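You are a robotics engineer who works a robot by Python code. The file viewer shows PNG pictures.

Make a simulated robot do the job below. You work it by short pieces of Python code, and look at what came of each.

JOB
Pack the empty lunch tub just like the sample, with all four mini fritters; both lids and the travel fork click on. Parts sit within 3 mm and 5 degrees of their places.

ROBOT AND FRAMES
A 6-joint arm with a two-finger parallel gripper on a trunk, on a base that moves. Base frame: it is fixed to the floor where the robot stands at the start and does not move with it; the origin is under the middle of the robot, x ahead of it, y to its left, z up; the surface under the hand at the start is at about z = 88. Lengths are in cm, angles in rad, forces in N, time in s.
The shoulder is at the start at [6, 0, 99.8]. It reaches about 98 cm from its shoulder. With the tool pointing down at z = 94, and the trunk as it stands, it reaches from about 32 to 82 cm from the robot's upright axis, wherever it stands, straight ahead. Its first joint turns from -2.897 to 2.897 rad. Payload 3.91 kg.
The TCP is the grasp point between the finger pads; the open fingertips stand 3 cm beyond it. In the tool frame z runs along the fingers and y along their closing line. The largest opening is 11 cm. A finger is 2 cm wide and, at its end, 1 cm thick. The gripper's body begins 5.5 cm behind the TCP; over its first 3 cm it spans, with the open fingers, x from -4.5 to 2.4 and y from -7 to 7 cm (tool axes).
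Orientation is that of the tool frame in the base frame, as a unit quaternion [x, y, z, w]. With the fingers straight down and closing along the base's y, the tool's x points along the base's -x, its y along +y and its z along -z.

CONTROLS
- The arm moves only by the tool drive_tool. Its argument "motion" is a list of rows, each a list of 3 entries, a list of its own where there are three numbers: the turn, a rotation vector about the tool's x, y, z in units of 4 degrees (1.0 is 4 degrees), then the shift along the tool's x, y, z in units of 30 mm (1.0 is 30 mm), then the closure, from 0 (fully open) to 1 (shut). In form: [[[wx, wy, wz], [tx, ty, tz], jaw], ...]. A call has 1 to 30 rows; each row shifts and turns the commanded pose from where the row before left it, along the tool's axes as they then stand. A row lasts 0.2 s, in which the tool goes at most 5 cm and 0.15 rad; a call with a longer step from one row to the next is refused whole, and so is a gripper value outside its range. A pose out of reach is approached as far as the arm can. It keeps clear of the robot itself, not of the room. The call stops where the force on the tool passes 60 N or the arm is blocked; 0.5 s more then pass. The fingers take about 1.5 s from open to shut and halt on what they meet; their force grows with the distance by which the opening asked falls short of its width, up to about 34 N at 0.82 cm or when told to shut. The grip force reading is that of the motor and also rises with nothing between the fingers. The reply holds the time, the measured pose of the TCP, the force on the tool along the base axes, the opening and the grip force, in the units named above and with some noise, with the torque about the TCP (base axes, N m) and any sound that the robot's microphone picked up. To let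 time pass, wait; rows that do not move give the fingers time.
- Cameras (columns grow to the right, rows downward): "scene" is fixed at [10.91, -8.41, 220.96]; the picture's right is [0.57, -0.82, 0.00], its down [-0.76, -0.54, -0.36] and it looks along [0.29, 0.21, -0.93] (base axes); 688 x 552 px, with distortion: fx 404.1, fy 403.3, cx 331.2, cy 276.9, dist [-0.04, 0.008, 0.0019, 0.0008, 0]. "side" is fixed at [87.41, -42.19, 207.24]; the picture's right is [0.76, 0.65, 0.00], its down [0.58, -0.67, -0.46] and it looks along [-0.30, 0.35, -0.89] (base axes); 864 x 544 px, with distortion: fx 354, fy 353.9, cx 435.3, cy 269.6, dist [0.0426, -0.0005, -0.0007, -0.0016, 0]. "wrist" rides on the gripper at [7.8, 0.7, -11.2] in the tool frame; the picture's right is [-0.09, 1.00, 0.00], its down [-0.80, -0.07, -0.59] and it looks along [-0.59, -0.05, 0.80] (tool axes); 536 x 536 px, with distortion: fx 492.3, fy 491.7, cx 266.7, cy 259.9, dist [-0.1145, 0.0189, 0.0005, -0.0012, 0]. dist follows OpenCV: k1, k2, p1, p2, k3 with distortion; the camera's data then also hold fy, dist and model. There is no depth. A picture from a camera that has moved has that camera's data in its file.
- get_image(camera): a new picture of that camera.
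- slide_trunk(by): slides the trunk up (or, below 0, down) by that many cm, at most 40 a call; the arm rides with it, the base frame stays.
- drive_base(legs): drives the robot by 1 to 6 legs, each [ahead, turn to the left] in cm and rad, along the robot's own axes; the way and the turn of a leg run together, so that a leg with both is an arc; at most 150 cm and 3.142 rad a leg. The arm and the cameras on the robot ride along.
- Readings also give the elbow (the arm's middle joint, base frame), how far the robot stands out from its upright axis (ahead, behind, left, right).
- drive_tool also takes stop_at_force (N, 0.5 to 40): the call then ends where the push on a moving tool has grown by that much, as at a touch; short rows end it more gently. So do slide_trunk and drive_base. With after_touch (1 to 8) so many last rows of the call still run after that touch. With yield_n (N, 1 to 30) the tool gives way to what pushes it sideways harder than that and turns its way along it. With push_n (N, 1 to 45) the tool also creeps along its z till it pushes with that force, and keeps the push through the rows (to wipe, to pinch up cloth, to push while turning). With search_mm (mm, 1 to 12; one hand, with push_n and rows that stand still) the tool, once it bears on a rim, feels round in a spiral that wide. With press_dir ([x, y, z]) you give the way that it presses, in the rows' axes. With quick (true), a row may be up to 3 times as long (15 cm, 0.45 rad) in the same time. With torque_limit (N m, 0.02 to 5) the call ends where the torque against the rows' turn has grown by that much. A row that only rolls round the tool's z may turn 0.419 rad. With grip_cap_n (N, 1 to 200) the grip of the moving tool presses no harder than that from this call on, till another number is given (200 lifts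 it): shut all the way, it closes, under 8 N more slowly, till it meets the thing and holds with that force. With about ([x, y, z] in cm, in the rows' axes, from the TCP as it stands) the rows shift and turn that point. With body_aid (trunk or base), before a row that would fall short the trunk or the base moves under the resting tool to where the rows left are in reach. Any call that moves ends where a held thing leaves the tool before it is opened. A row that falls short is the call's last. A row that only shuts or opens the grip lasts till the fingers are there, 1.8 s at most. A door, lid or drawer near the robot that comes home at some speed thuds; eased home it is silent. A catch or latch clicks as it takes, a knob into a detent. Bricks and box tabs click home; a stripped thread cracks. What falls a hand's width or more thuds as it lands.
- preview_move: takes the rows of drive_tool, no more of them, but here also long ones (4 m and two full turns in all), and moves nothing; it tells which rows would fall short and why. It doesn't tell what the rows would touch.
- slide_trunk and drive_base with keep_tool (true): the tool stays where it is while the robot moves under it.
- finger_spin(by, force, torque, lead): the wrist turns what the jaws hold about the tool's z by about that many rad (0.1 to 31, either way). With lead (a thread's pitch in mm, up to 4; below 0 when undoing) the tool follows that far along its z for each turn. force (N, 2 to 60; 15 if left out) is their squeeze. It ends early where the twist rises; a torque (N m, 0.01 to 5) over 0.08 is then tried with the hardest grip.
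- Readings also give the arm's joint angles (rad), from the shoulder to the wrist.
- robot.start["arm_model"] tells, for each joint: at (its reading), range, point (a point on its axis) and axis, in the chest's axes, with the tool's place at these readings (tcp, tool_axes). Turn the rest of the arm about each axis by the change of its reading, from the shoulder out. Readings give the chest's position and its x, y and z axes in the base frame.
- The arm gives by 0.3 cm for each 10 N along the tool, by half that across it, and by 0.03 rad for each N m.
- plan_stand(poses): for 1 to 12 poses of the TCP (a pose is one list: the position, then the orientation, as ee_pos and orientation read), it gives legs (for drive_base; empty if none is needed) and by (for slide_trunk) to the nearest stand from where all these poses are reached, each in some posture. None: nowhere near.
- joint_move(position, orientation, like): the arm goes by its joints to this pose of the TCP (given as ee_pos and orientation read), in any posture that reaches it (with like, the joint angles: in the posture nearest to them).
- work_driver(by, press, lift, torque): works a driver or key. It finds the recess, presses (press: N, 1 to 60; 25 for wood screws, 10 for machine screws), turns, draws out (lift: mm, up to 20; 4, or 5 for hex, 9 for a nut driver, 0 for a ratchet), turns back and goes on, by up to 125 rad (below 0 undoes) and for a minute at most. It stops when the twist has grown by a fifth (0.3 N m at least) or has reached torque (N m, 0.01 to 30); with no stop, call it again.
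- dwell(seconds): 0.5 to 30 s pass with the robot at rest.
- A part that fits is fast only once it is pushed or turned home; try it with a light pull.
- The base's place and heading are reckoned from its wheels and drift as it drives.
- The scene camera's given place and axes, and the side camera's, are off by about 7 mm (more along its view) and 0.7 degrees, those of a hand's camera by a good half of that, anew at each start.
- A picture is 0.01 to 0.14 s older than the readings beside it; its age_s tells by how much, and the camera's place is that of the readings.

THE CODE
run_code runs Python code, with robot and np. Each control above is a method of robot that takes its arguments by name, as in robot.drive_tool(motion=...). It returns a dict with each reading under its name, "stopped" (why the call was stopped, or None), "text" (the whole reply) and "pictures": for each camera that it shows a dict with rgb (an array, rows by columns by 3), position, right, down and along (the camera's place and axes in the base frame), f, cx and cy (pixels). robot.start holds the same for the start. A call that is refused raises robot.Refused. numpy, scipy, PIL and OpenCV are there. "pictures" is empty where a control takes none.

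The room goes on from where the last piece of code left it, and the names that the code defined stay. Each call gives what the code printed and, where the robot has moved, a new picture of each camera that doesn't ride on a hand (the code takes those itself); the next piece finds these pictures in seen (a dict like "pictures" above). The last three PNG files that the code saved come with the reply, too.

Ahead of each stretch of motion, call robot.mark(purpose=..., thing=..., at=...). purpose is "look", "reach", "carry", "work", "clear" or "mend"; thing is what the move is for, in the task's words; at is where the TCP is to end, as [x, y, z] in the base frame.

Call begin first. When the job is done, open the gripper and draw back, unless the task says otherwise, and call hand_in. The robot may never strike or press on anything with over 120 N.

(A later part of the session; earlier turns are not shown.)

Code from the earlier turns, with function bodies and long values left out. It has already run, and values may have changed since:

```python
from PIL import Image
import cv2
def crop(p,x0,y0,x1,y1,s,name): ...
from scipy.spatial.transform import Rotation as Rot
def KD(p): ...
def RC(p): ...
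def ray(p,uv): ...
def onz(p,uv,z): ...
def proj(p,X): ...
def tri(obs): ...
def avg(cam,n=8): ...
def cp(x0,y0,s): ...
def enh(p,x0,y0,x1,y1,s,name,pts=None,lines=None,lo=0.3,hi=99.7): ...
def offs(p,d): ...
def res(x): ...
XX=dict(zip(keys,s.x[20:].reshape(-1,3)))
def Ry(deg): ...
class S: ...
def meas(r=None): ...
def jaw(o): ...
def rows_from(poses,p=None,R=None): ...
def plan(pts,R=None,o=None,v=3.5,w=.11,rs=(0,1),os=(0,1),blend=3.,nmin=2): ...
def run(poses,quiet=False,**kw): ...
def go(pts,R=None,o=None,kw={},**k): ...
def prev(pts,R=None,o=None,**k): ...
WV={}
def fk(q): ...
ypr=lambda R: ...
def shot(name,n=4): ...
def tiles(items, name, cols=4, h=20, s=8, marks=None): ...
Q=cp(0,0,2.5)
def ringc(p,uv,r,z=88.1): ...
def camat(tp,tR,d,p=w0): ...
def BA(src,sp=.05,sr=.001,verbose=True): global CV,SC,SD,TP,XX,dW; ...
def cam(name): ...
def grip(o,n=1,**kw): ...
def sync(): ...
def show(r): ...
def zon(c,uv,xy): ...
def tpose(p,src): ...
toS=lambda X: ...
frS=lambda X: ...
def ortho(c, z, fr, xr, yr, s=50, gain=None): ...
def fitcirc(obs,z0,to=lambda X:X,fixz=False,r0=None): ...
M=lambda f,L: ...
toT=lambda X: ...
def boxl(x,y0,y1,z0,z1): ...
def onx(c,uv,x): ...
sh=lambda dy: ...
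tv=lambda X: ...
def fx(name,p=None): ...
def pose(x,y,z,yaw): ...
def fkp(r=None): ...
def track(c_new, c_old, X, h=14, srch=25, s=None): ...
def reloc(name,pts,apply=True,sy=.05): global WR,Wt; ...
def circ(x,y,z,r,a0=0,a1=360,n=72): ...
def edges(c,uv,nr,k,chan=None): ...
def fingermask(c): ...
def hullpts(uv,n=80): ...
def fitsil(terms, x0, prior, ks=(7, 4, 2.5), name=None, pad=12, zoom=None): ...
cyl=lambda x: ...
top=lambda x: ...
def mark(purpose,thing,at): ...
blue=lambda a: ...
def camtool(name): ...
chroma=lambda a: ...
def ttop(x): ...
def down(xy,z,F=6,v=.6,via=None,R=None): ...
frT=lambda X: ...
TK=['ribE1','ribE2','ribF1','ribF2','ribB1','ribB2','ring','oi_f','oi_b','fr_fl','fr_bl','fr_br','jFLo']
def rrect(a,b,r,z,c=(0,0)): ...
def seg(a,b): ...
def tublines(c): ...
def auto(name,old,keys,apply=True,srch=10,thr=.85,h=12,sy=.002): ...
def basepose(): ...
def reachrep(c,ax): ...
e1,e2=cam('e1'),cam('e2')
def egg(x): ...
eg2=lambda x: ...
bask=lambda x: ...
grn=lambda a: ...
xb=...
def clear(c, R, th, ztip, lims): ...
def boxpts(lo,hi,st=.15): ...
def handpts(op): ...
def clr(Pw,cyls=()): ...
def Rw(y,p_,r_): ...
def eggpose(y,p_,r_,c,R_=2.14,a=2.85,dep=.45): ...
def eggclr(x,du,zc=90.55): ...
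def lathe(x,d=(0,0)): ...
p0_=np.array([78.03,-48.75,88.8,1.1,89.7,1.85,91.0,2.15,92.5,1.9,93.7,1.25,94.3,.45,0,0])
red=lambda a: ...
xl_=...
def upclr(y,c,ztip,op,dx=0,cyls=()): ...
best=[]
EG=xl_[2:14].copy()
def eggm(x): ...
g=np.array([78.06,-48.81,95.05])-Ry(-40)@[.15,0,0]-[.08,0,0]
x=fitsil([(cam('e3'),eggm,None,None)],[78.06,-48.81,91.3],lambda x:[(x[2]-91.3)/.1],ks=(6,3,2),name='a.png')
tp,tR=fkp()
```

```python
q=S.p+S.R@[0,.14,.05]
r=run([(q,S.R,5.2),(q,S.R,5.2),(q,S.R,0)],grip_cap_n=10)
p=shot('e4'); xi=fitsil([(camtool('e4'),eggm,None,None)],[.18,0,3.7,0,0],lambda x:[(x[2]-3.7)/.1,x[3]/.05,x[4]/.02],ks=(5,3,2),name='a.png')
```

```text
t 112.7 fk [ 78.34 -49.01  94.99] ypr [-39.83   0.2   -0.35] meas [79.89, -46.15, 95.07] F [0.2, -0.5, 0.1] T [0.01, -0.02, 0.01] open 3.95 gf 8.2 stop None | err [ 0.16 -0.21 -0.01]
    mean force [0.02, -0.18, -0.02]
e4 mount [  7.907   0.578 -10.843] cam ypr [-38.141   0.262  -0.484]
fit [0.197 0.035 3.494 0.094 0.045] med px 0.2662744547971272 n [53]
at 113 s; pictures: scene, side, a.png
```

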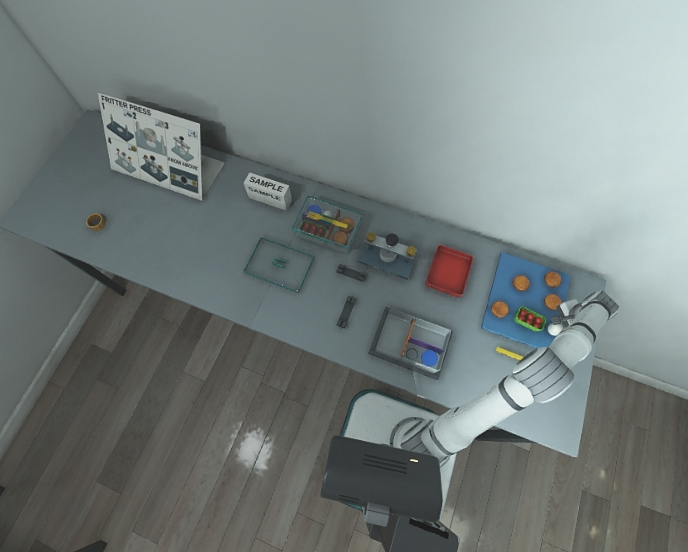

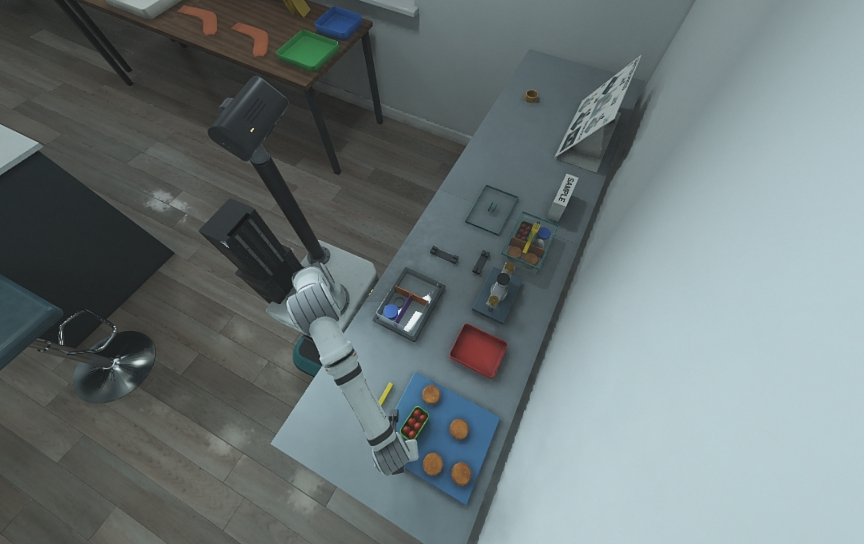

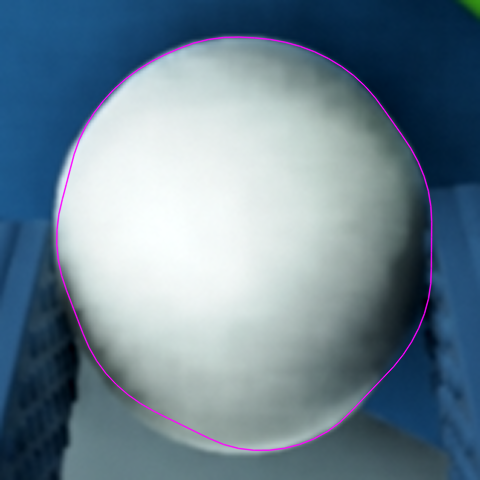

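```python
eggT=frT([3.45,1.38,0])
mark('carry','egg',[eggT[0],eggT[1],94.3])
r=go([S.p+[0,0,.9]],v=.5)
p=shot('e5'); 
for n in('e4','e5'): fitsil([(camtool(n),eggm,None,None)],[.18,0,3.7],lambda x:[(x[2]-3.7)/.3],ks=(3,2))
Image.fromarray(np.hstack([enh(WV[n],160,90,360,300,2.3,None) for n in('e3','e4','e5')])).save('a.png')
Image.fromarray(cv2.resize(np.clip(128+3*(WV['e5']['rgbf']-WV['e4']['rgbf'])[90:300,160:360],0,255).astype(np.uint8),None,fx=3,fy=3)).save('b.png')
```

```text
t 114.0 fk [ 78.29 -49.01  95.87] ypr [-39.84   0.15  -0.33] meas [79.76, -46.14, 95.86] F [-0.2, 0.4, -0.6] T [0.01, 0.0, 0.01] open 3.95 gf 9.5 stop None | err [ 0.11 -0.21 -0.03]
e5 mount [  7.916   0.686 -10.993] cam ypr [-38.112   0.215  -0.449]
fit [ 0.279 -0.007  3.335] med px 0.3766968217246074 n [44]
fit [ 0.226 -0.025  3.478] med px 0.35442519425166097 n [53]
at 114 s; pictures: scene, side, a.png, b.png
```

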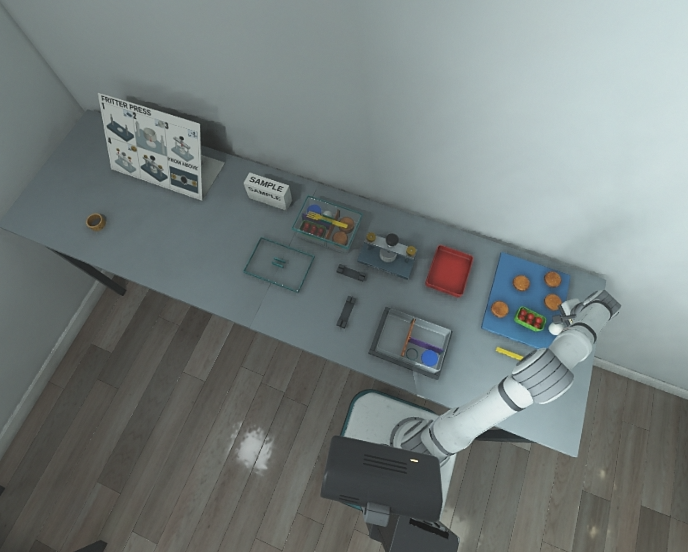

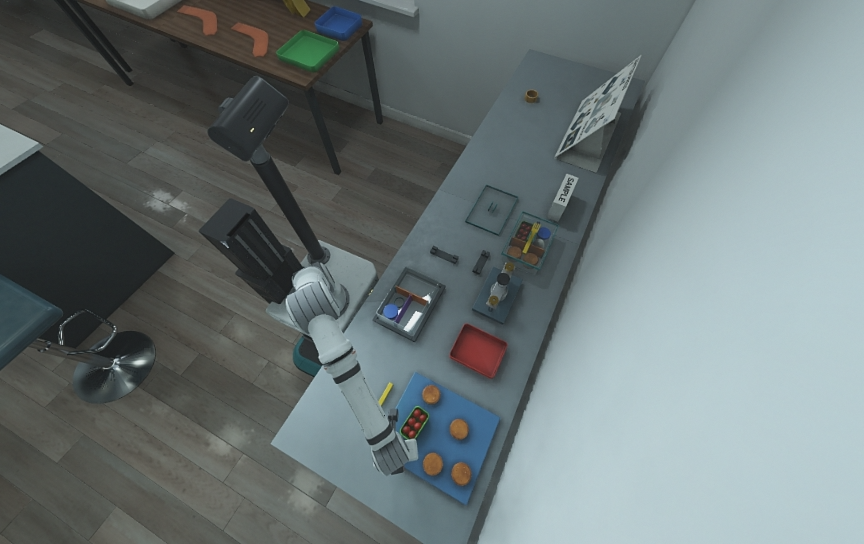

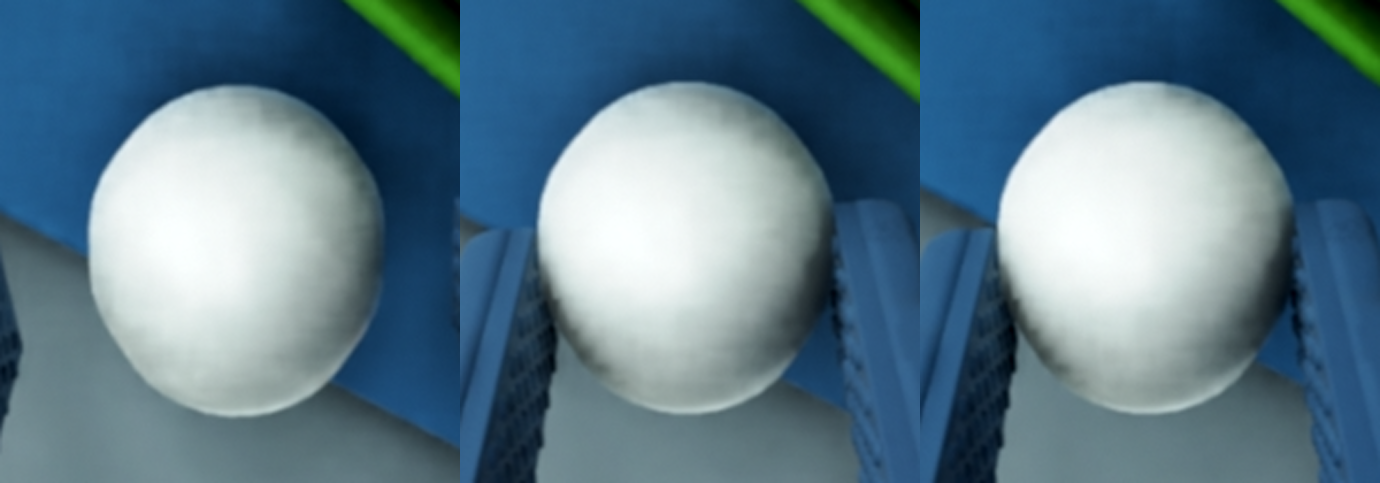

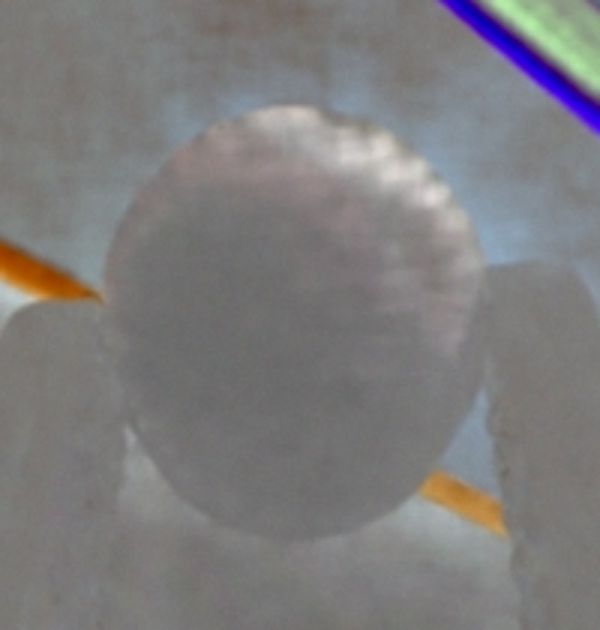

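```python
inh=np.array([.22,0,6.2]); g=eggT-Ry(-33)@[.22,0,0]
r=go([[S.p[0],S.p[1],102.5],g+[0,0,102.5],g+[0,0,100.3]],Ry(-33),v=3,blend=4)
p=shot('e6'); c=cam('e6')
enh(p,0,0,536,400,2.5,'b.png',pts=[proj(c,XX[k]) for k in TK+['pi_e','pi_o','fr_fr']])
```

```text
t 118.3 fk [ 45.52 -14.11 100.39] ypr [-33.07   0.07   0.06] meas [45.96, -12.37, 100.43] F [-0.1, -1.0, 0.0] T [0.03, 0.02, 0.01] open 3.95 gf 8.2 stop None | err [ 0.07 -0.13  0.09]
e6 mount [  7.945   0.568 -11.055] cam ypr [-31.417   0.018   0.019]
at 118 s; pictures: scene, side, b.png
```

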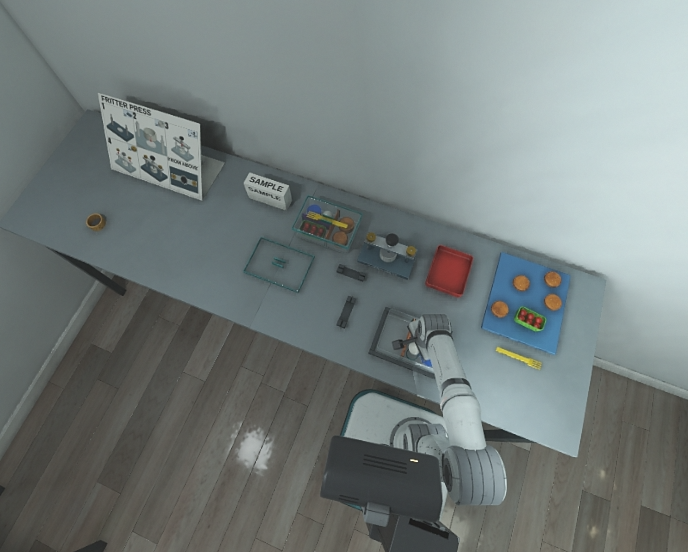

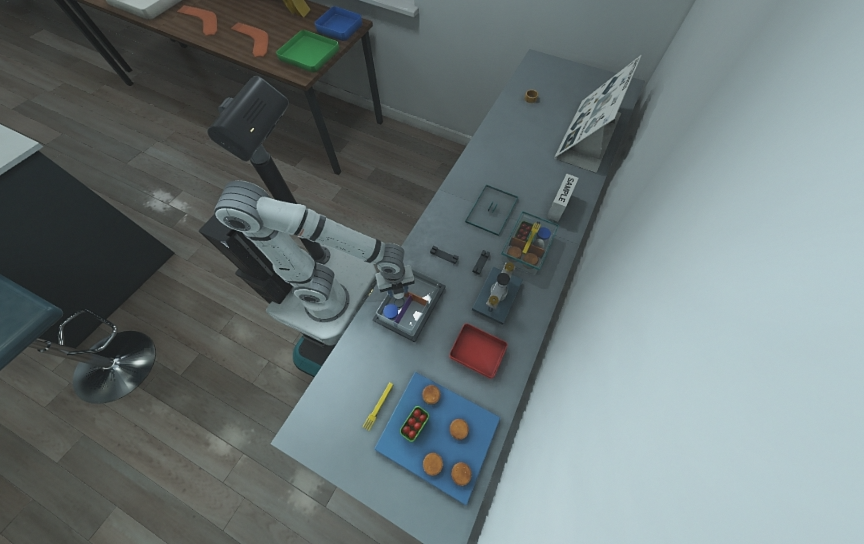

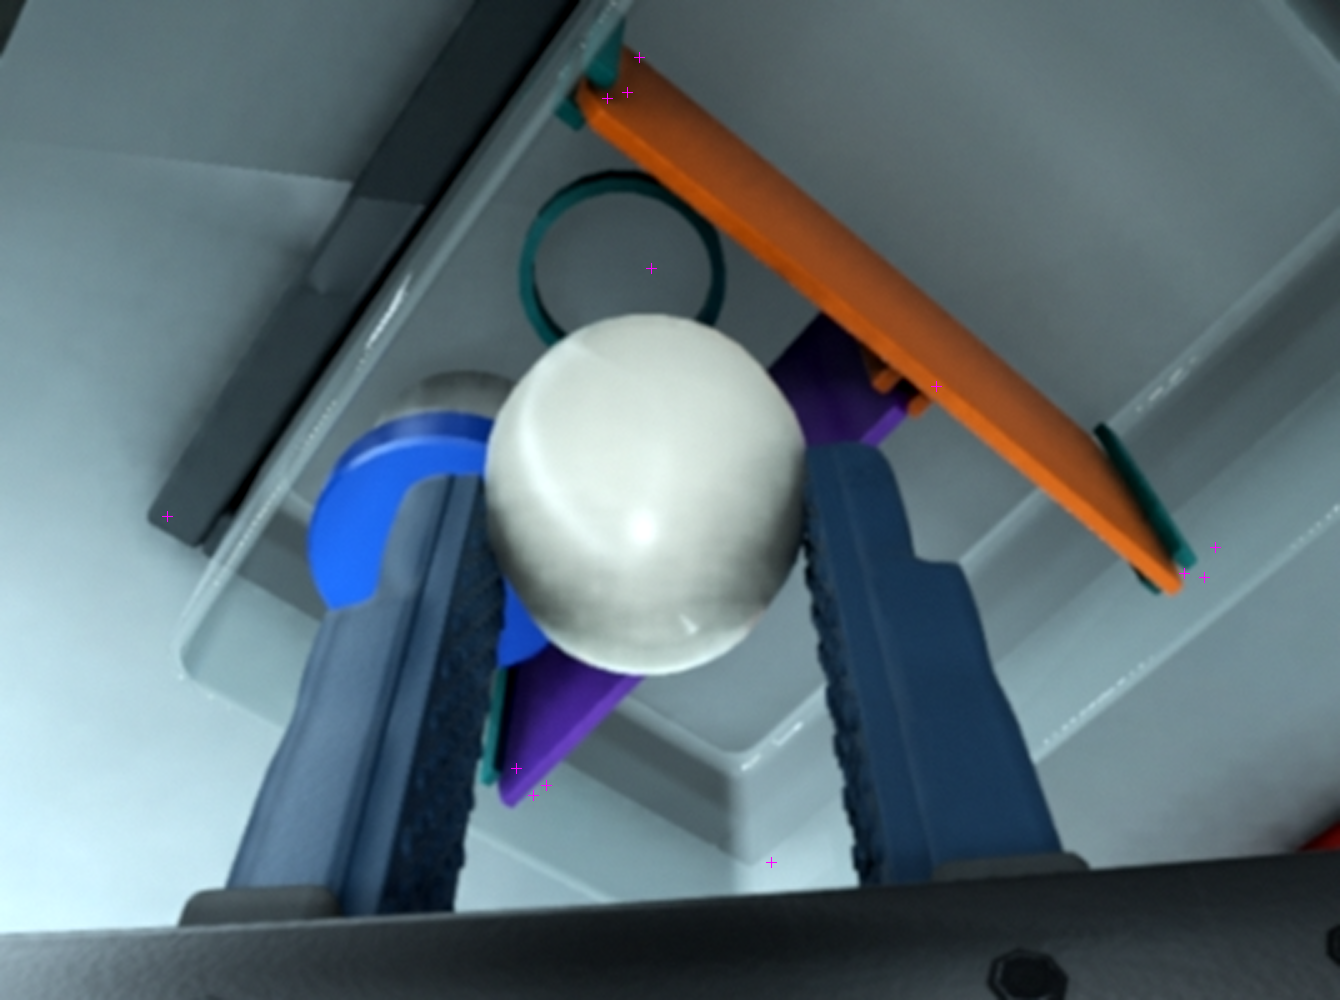

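```python
TB=tiles([('e6',Q(595,100)),('e6',Q(1170,570)),('e6',Q(900,395)),('e6',Q(505,780))],'a.png')
```

```text
at 118 s; pictures: a.png
```

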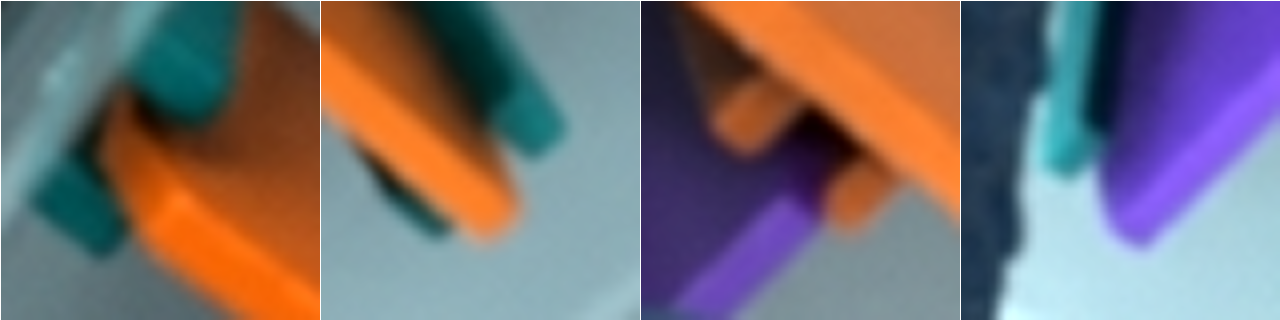

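```python
reloc('e6',[(XX['oi_f'],TB(165,218)),(XX['oi_b'],TB(503,232)),(XX['pi_o'],TB(803,201)),(XX['pi_e'],TB(1128,238)),(XX['ribF2'],TB(178,74)),(XX['ribF1'],TB(80,207)),(XX['ribB2'],TB(528,124)),(XX['ribE1'],TB(1070,158))],sy=.02)
tp,tR=fkp(); print('egg',toT(tp+tR@inh),'cmd',toT(S.p+S.R@inh),ypr(tR),ypr(S.R))
print('ring',fitcirc([(CV['e6'],M(Q,[(526,275),(545,215),(620,185),(700,225),(717,275),(708,312),(545,328)]))],88.55,toT,fixz=True))
enh(WV['e6'],0,0,536,400,2,'a.png',lines=tublines(CV['e6']))
def fixto(target,inh,k=.7):
    tp,tR=fkp(); err=(tp+tR@inh)-(S.p+S.R@inh); q=np.array(target)-k*err; return q
Rg=Ry(-33); g=fixto(eggT,inh)-Rg@inh; g[2]=0
r=go([g+[0,0,99.6],g+[0,0,97.7]],Rg,v=.9,blend=.3)
p=shot('e7'); auto('e7','e6',['oi_f','oi_b','pi_o','pi_e','ribB2','fr_fr'])
tp,tR=fkp(); print('egg',toT(tp+tR@inh),'cmd',toT(S.p+S.R@inh),ypr(tR)); CUP=[(3.5,6.68,2.6,92.05)]
print({k:round(float(v),2) for k,v in clr(toT(handpts(3.95)@tR.T+[tp[0],tp[1],94.3]),CUP).items() if v<.5})
```

```text
reloc d [ 0.154  0.547 -0.074] deg [-0.012 -0.     0.078] res [[-2.8, -3.3], [-1.6, -0.8], [0.4, -2.5], [-0.4, 0.6], [0.5, 0.8], [0.2, 0.4], [0.1, 0.8], [0.4, -0.1]]
egg [ 3.139  1.017 94.194] cmd [ 3.173  0.884 94.1  ] [-32.988   0.068   0.062] [-32.922   0.     -0.   ]
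ring (array([ 3.525,  1.404, 88.55 ,  1.79 ]), np.float64(0.018))
t 119.6 fk [ 45.53 -14.02  97.74] ypr [-33.03   0.1    0.08] meas [45.92, -12.74, 97.72] F [0.3, -0.5, -0.6] T [0.06, 0.01, 0.04] open 3.95 gf 8.1 stop None | err [ 0.12 -0.12  0.04]
e7 mount [  8.115   0.617 -11.075] cam ypr [-31.405   0.125  -0.092]
reloc d [-0.006  0.074 -0.034] deg [0.011 0.003 0.01 ] res [[-0.1, 0.2], [0.6, 0.5], [-0.1, -0.1], [-0.3, -0.6], [0.0, -0.3]]
egg [ 3.372  1.345 91.535] cmd [ 3.462  1.214 91.5  ] [-33.024   0.101   0.077]
{'wall+': 0.39, 'orange': 0.21, 'purple': 0.19, 'cyl0': 0.07}
at 120 s; pictures: scene, side, a.png
```

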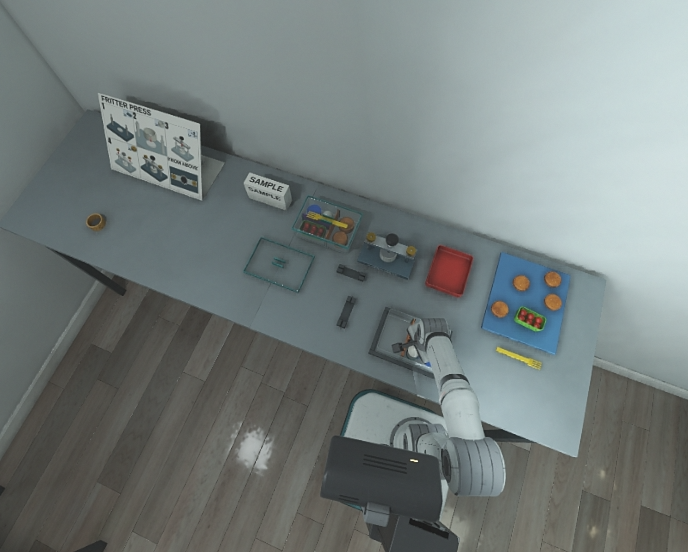

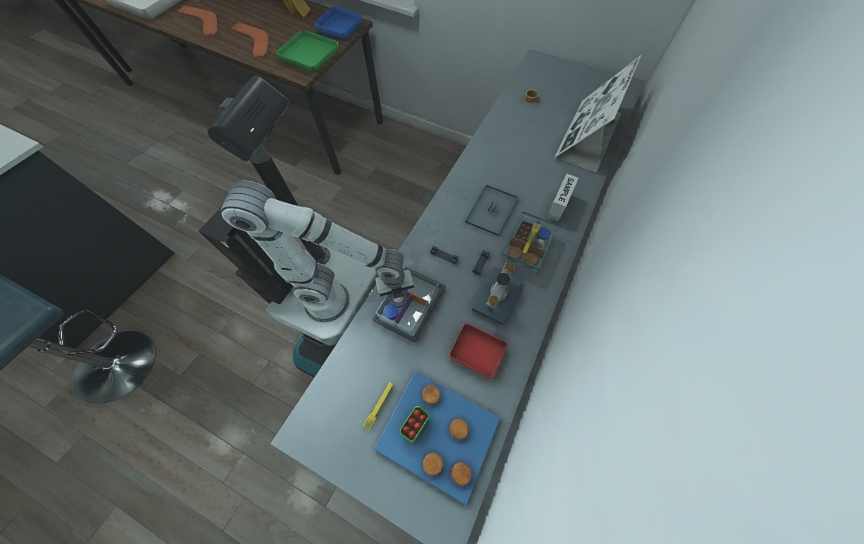

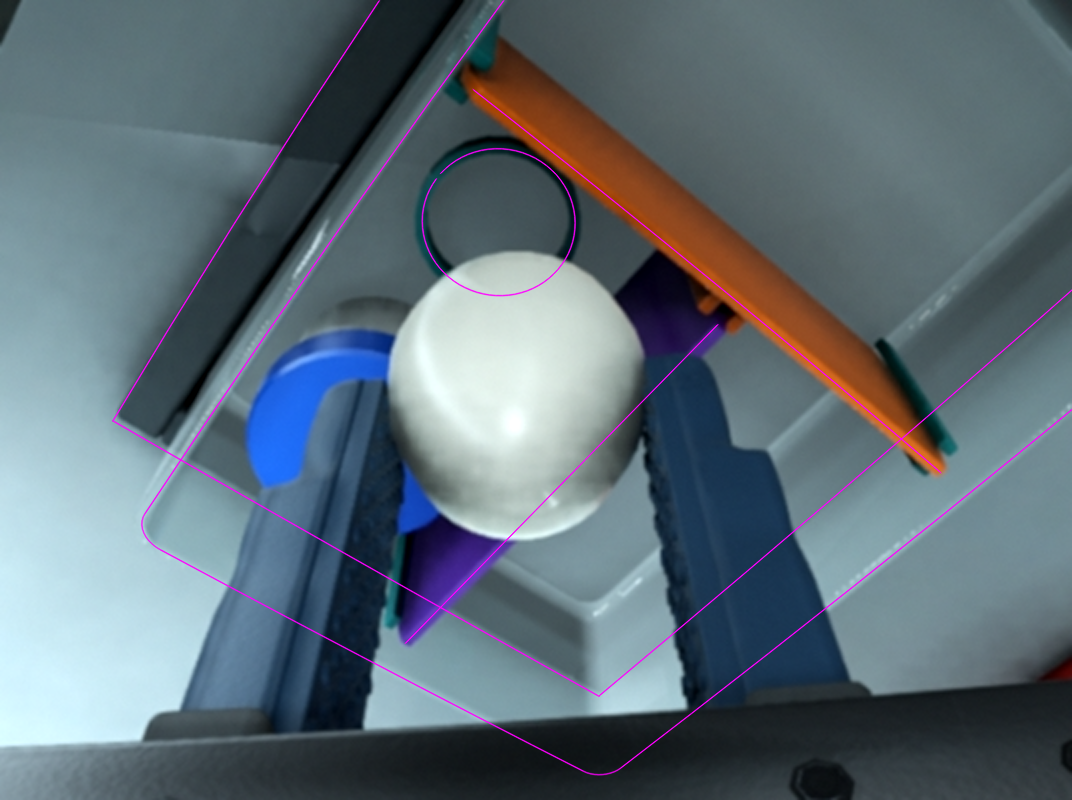

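```python
Rg=Ry(-35); g=fixto(frT([3.47,1.37,0]),inh,1)-Rg@inh
r=down(g,94.0,F=2.5,v=.4,via=[g[0],g[1],97.4],R=Rg)
p=shot('e8'); auto('e8','e7',['oi_f','oi_b','pi_o','pi_e','ribB2','fr_fr'])
tp,tR=fkp(); print('egg',toT(tp+tR@inh),'cmd',toT(S.p+S.R@inh),ypr(tR))
print({k:round(float(v),2) for k,v in clr(toT(handpts(4.3)@tR.T+tp),CUP).items() if v<.5})
enh(p,0,0,536,400,2,'a.png')
```

```text
t 122.7 fk [ 45.38 -14.12  94.16] ypr [-34.76   0.13  -0.03] meas [45.6, -12.74, 94.25] F [0.1, -0.8, 0.7] T [-0.03, 0.01, 0.03] open 3.95 gf 8.1 stop stopped in row 11: the force on the tool changed by as much as was asked; the commanded pose now lies on the row's line, as far along as the tool got | err [ 0.07 -0.24  0.16]
    stopped in row 11 the force on the tool changed by as much as was asked; the commanded pose now lies on the row's line, as far along as the tool got
e8 mount [  7.687   0.578 -10.986] cam ypr [-33.171   0.096  -0.025]
reloc d [0.031 0.026 0.019] deg [ 0.039 -0.004 -0.028] res [[-0.3, 0.0], [0.3, 0.3], [0.1, -0.8]]
egg [ 3.523  1.467 87.958] cmd [ 3.523  1.222 87.907] [-34.791   0.129  -0.031]
{'wall+': 0.06, 'orange': 0.14, 'purple': 0.04, 'cyl0': 0.09}
at 123 s; pictures: scene, side, a.png
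```

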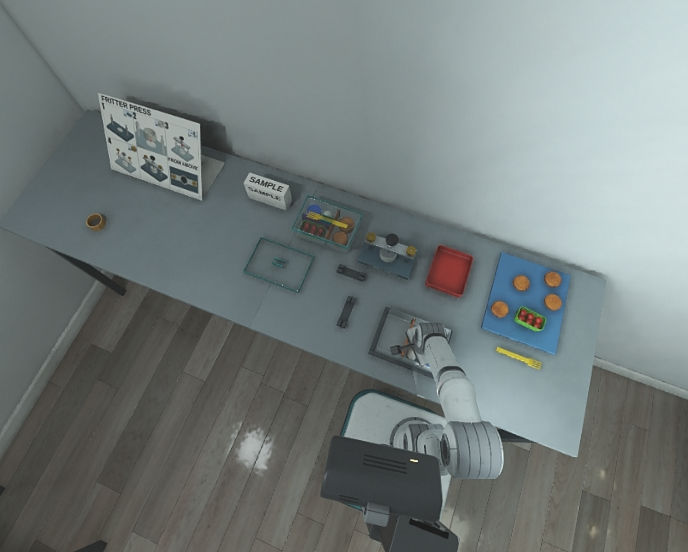

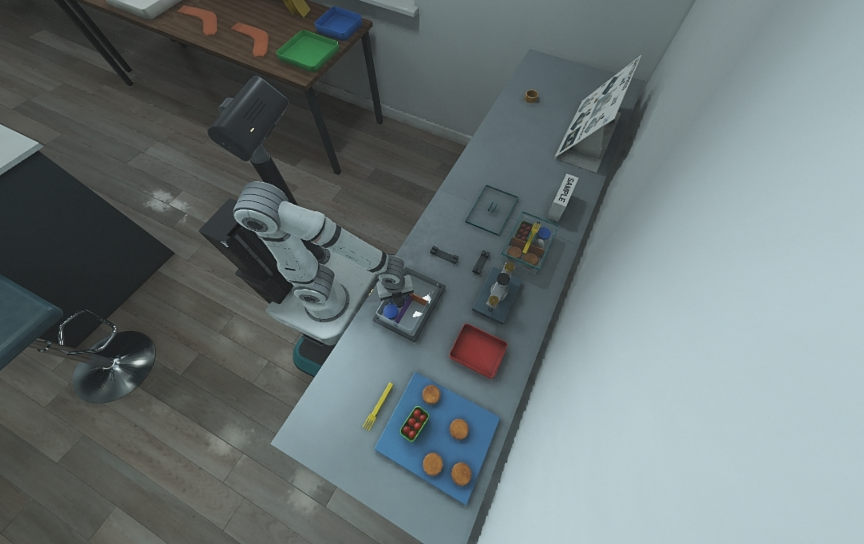

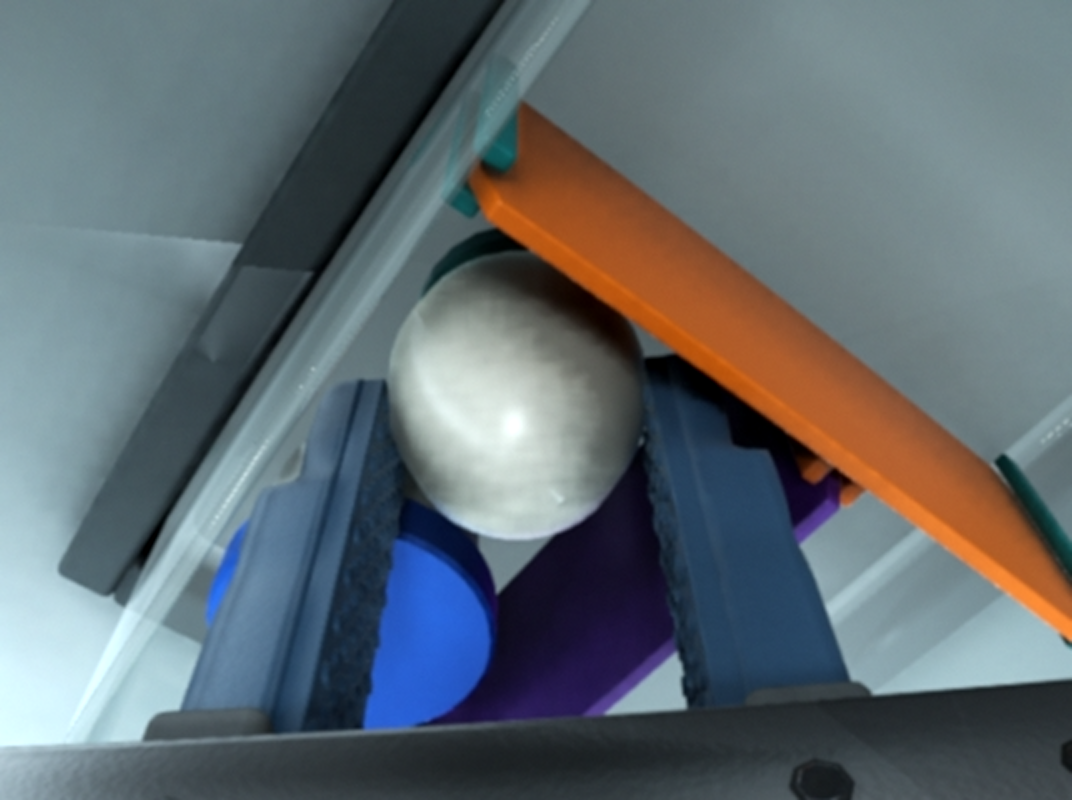

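```python
mark('clear','egg',S.p+[0,0,6])
r=grip(4.3,2)
r=go([S.p+[0,0,6.2]],v=1.5)
p=shot('e9'); auto('e9','e6',['oi_f','oi_b','pi_o','pi_e','ribB2','fr_fr'])
x=fitsil([(CV['e9'],eggm,None,None)],frT([3.5,1.45,90.55]),lambda x:[(x[2]-90.55)/.1],ks=(4,2)); print(toT(x))
hq=lambda c,X:(lambda q:np.r_[q,q[:1]])(hullpts(proj(c,X))[0])
enh(p,0,0,536,400,2,'a.png',lines=[hq(CV['e9'],eggm(frT([3.46,1.41,90.55]))),proj(CV['e9'],frT(circ(3.467,6.714,92.01,2.58)))])
```

```text
t 123.3 fk [ 45.45 -14.07  94.16] ypr [-35.31   0.09   0.08] meas [45.61, -12.73, 94.24] F [1.1, 0.2, 0.1] T [-0.02, 0.0, 0.02] open 4.26 gf 0.0 stop None | err [ 0.1  -0.22  0.05]
    mean force [0.46, 0.39, 0.4]
t 124.9 fk [ 45.43 -14.09 100.37] ypr [-35.34   0.13   0.03] meas [45.71, -12.91, 100.36] F [-0.5, -0.4, 0.0] T [-0.01, -0.05, 0.03] open 4.27 gf 0.0 stop None | err [ 0.09 -0.23  0.07]
e9 mount [  7.87   0.65 -11.12] cam ypr [-33.775   0.061  -0.087]
reloc d [ 0.062 -0.008 -0.042] deg [-0.004  0.019 -0.012] res [[0.0, 0.1], [-0.1, -0.2], [0.0, 0.3], [0.8, 0.1], [-0.1, -0.1], [-0.5, -0.4]]
fit [ 45.17  -13.938  90.408] med px 0.22524126202416284 n [77]
[ 3.563  1.429 90.408]
at 125 s; pictures: scene, side, a.png
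```

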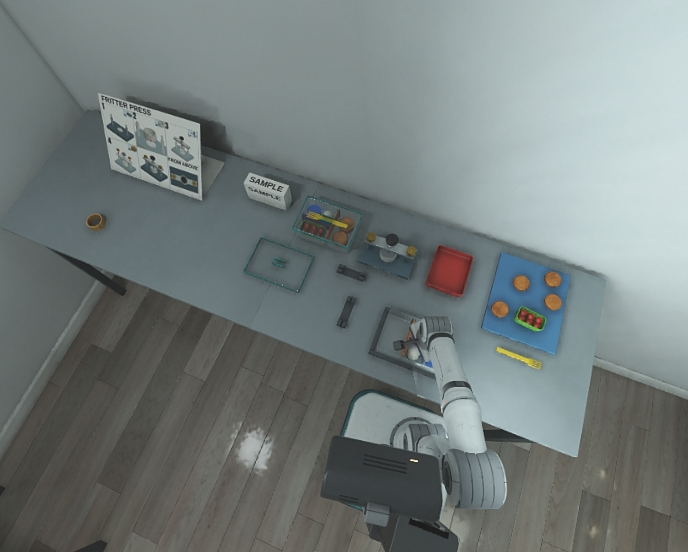

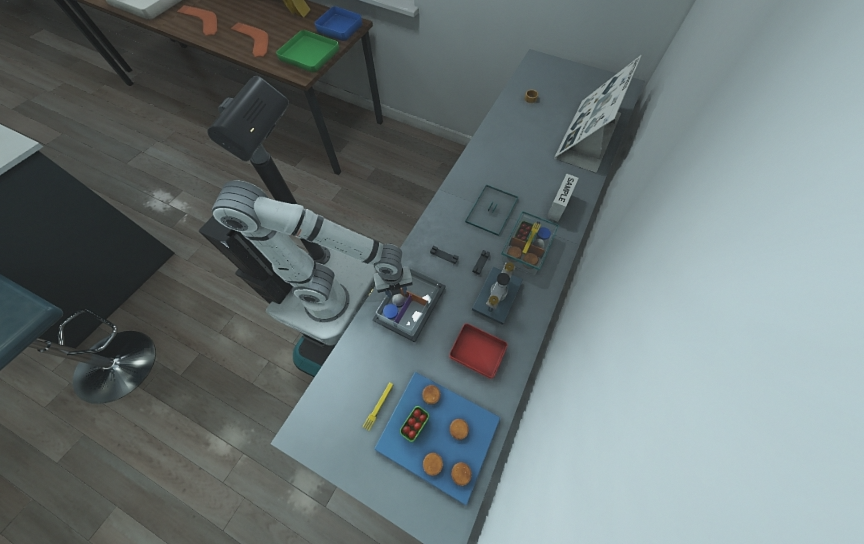

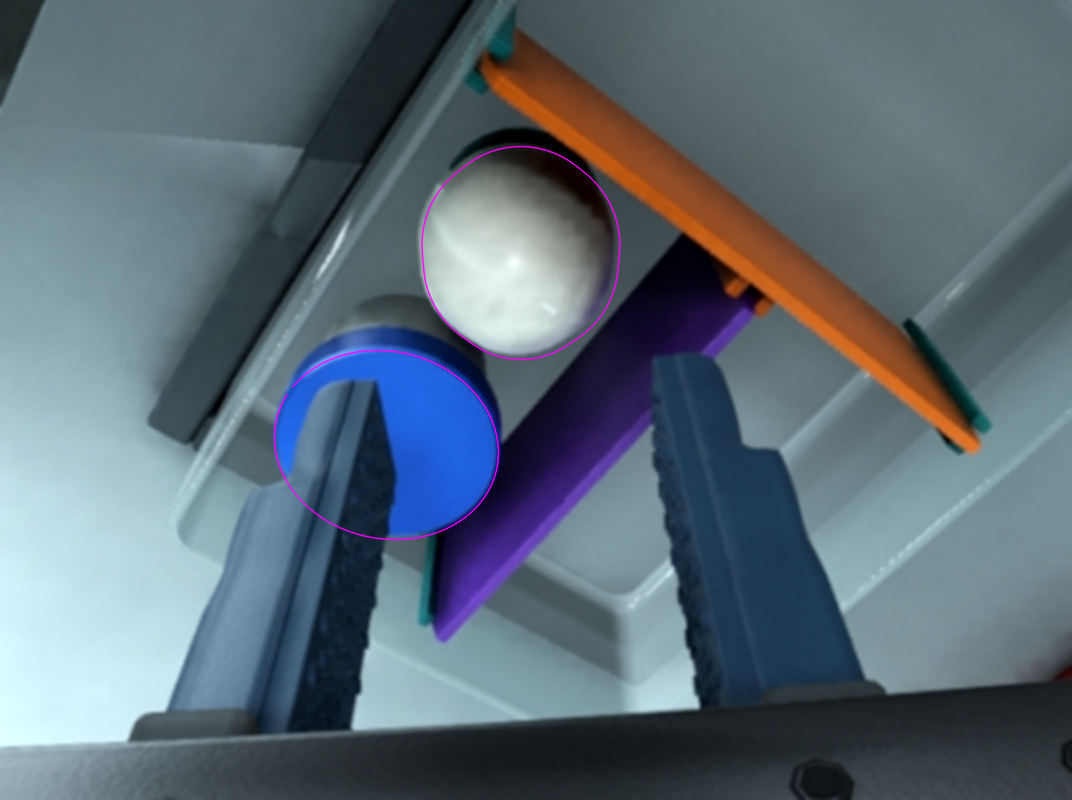

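```python
BS=xb.copy()
def bk(x): return bask([x[0],x[1],x[2],x[3],*BS[4:8],x[3]-(BS[3]-BS[8])])
x=fitsil([(CV['s1'],bk,lambda q,n:q[:,1]>200,lambda a:np.clip(a[...,1]-np.maximum(a[...,2],a[...,0]),-3,25)),(CV['s2'],bk,lambda q,n:q[:,1]>106,lambda a:np.clip(a[...,1]-np.maximum(a[...,2],a[...,0]),-3,30))],[*frS([-3.5,4.25,0])[:2],13.5,91.8],lambda x:[0],ks=(3,2)); print(toS(x[[0,1,3]]))
mark('reach','tomato basket',[76.8,-39.8,95])
r=go([[76.7,-39.7,100]],Ry(5.7),o=11,v=4.2)
p=shot('k1'); k1=cam('k1')
x=fitsil([(k1,bk,None,grn)],[76.75,-39.75,5.7,92.5],lambda x:[0],ks=(8,4,2),name='a.png')
x2=fitsil([(k1,bask,None,grn),(e1,lambda x:bask(x)+[x[9],x[10],0],None,grn)],np.r_[x[:4],BS[4:],-.25,-.65],lambda x:[(x[8]-88.8)/.1],ks=(4,2))
```

```text
fit [62.54  38.569 15.553 91.762] med px 0.5528019123376282 n [55, 47]
[-3.51   4.285 91.762]
t 127.8 fk [ 76.86 -39.76  99.69] ypr [ 5.74  0.29 -0.09] meas [77.78, -37.85, 99.7] F [-0.1, 0.3, 0.2] T [0.0, 0.03, -0.02] open 10.95 gf 0.0 stop None | err [ 0.16 -0.06 -0.31]
k1 mount [  7.816   0.709 -11.119] cam ypr [ 7.342  0.342 -0.113]
fit [ 76.69  -39.71    7.268  92.345] med px 0.6834628190776613 n [58]
fit [ 76.883 -39.715   6.006  91.949   2.66    4.714   1.233   0.274  88.959  -0.119  -0.746] med px 0.22780198436240084 n [80, 72]
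at 128 s; pictures: scene, side, a.png
```

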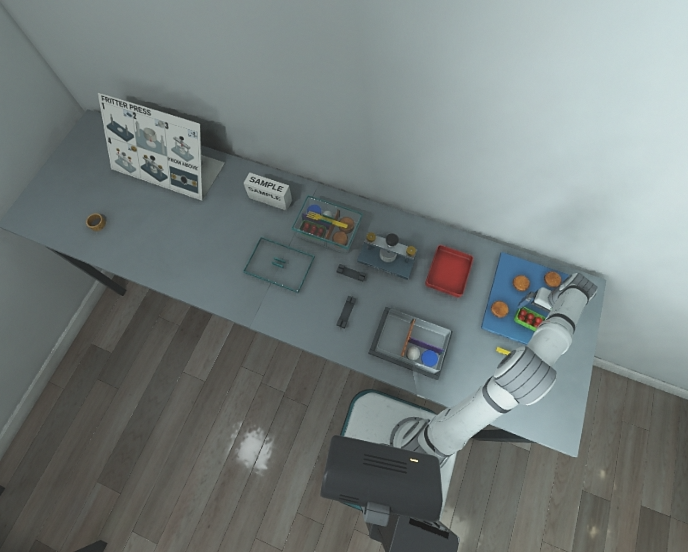

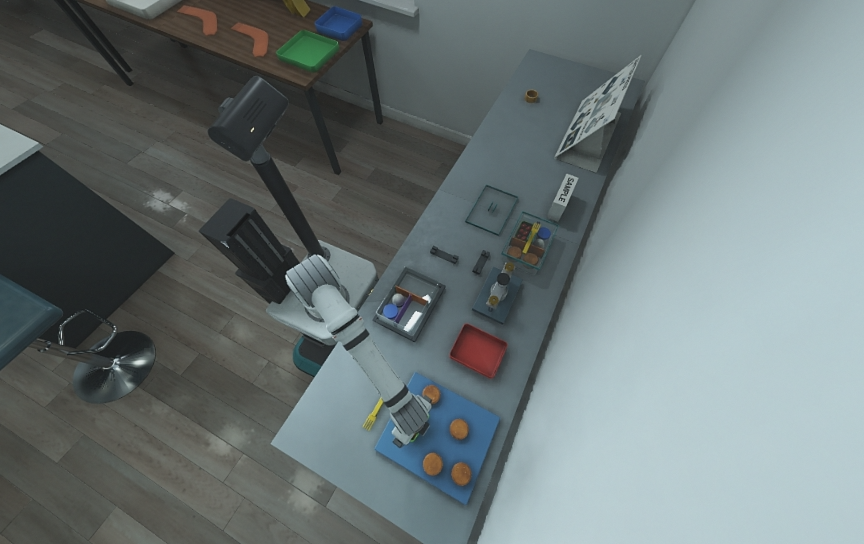

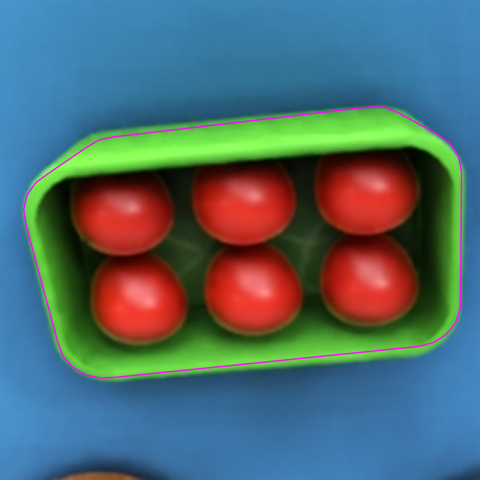

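```python
enh(k1,95,50,425,250,4,'a.png'); enh(k1,0,0,536,400,2,'b.png')
Q1=[(618,556),(737,523),(862,490),(651,631),(766,598),(884,565)]
sph=lambda x:np.vstack([circ(x[0],x[1],x[2]+x[3]*np.sin(t),x[3]*np.cos(t),n=36) for t in np.linspace(-1.4,1.4,17)])
x3=fitsil([(k1,bask,None,None),(e1,lambda x:bask(x)+[x[9],x[10],0],None,None),(e2,lambda x:bask(x)+[x[9],x[10]-.11,0],None,None)],x2,lambda x:[(x[8]-88.85)/.1,(x[9]+.25)/.05],ks=(3,2),name='c.png')
```

```text
fit [ 76.65  -39.713   5.795  92.5     2.593   4.591   1.199   0.264  89.518  -0.241  -0.716] med px 0.1275006298776873 n [80, 72, 26]
at 128 s; pictures: a.png, b.png, c.png
```

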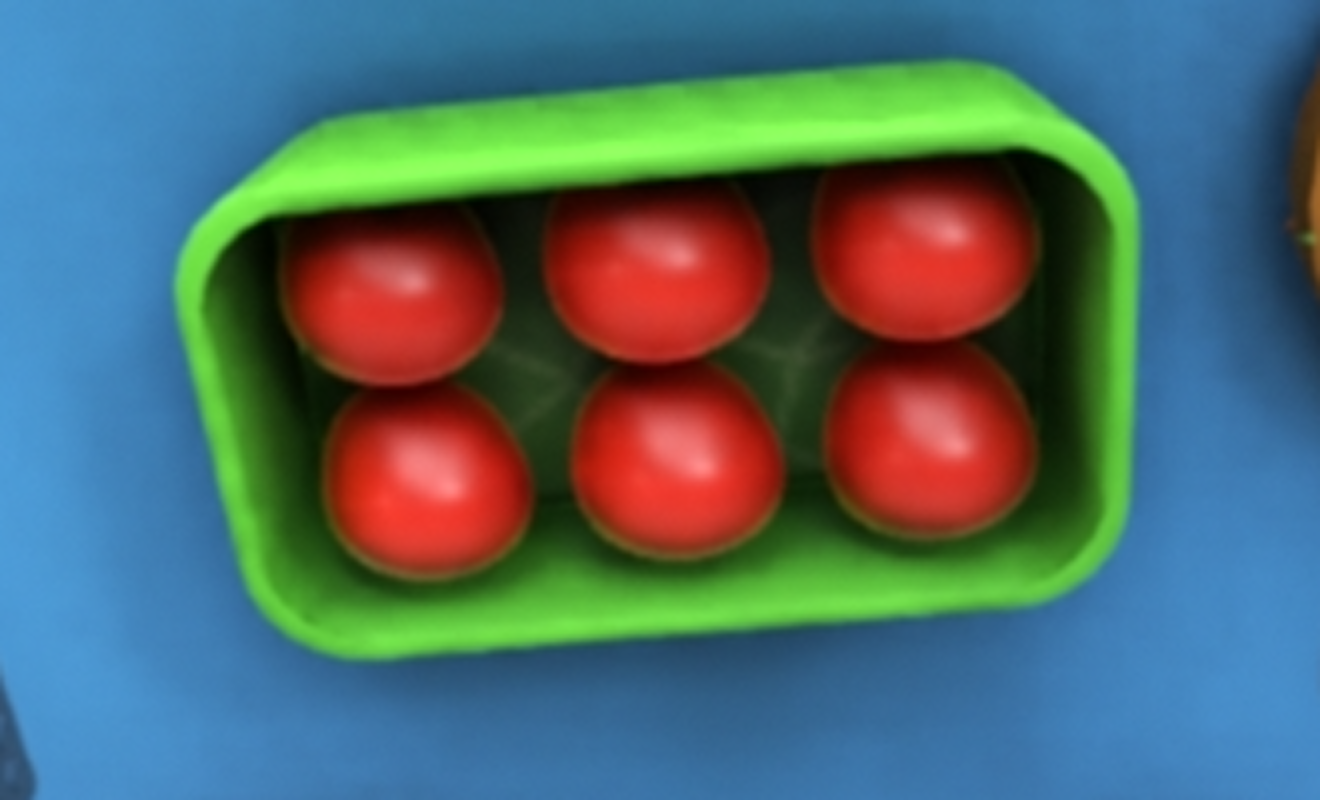

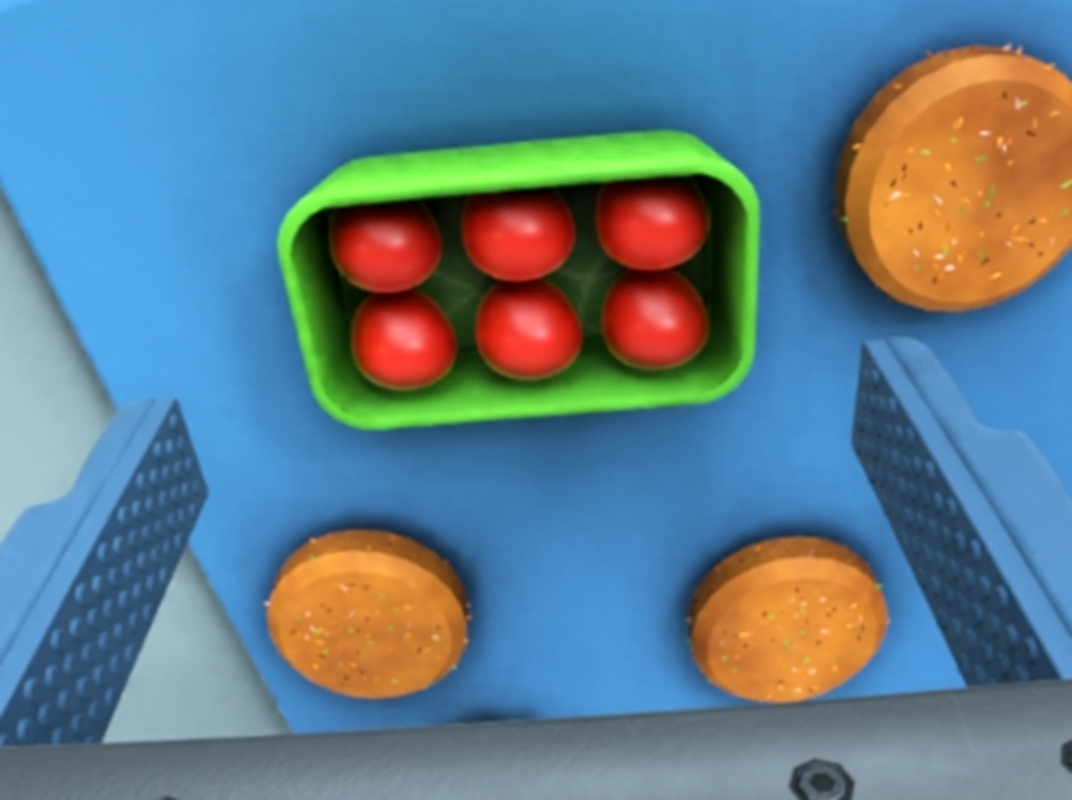

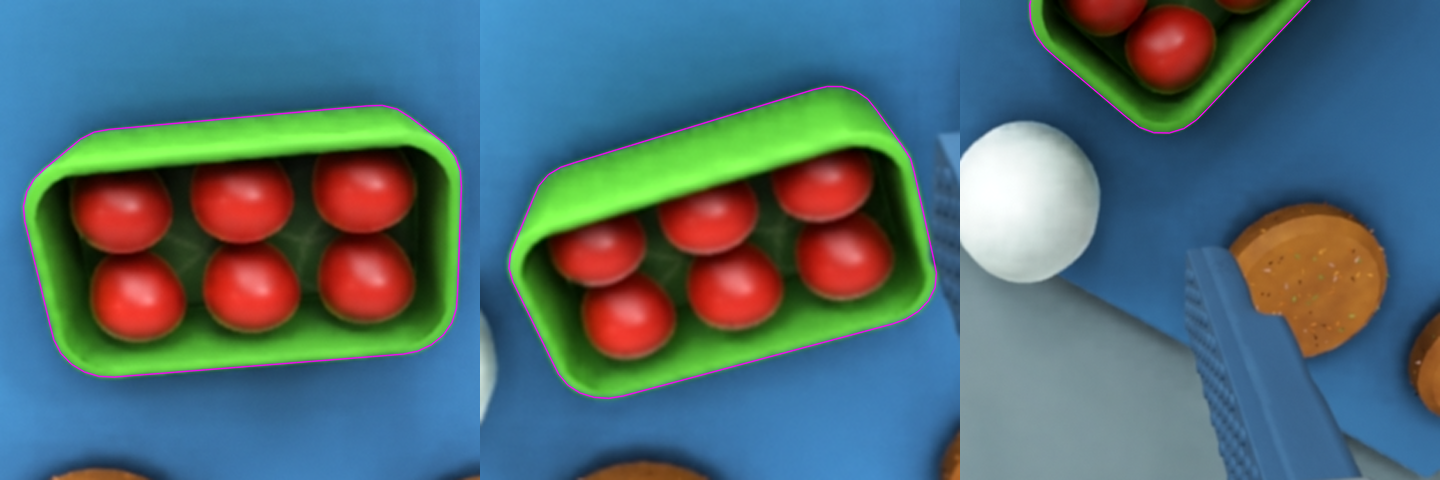

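```python
BS=x3[:9].copy()
g=np.array([76.55,-39.68,94.95])
r=go([g+[0,0,3],g],Ry(5.8),o=10.3,v=1.6,blend=1)
p=shot('k2'); x=fitsil([(cam('k2'),bk,None,None)],BS[:4],lambda x:[0],ks=(5,3,2),name='a.png')
tp,tR=fkp(); print(tR.T@(x[[0,1,3]]-tp))
```

```text
t 129.1 fk [ 76.61 -39.87  94.83] ypr [ 5.7   0.26 -0.18] meas [77.49, -37.78, 94.85] F [-0.6, 0.2, 0.8] T [-0.03, 0.02, -0.05] open 10.35 gf 0.1 stop None | err [ 0.06 -0.19 -0.12]
k2 mount [  7.915   0.722 -11.069] cam ypr [ 7.335  0.367 -0.169]
fit [ 76.699 -39.793   5.986  92.546] med px 0.23280800458644535 n [80]
[-0.106  0.076  2.279]
at 129 s; pictures: scene, side, a.png
```

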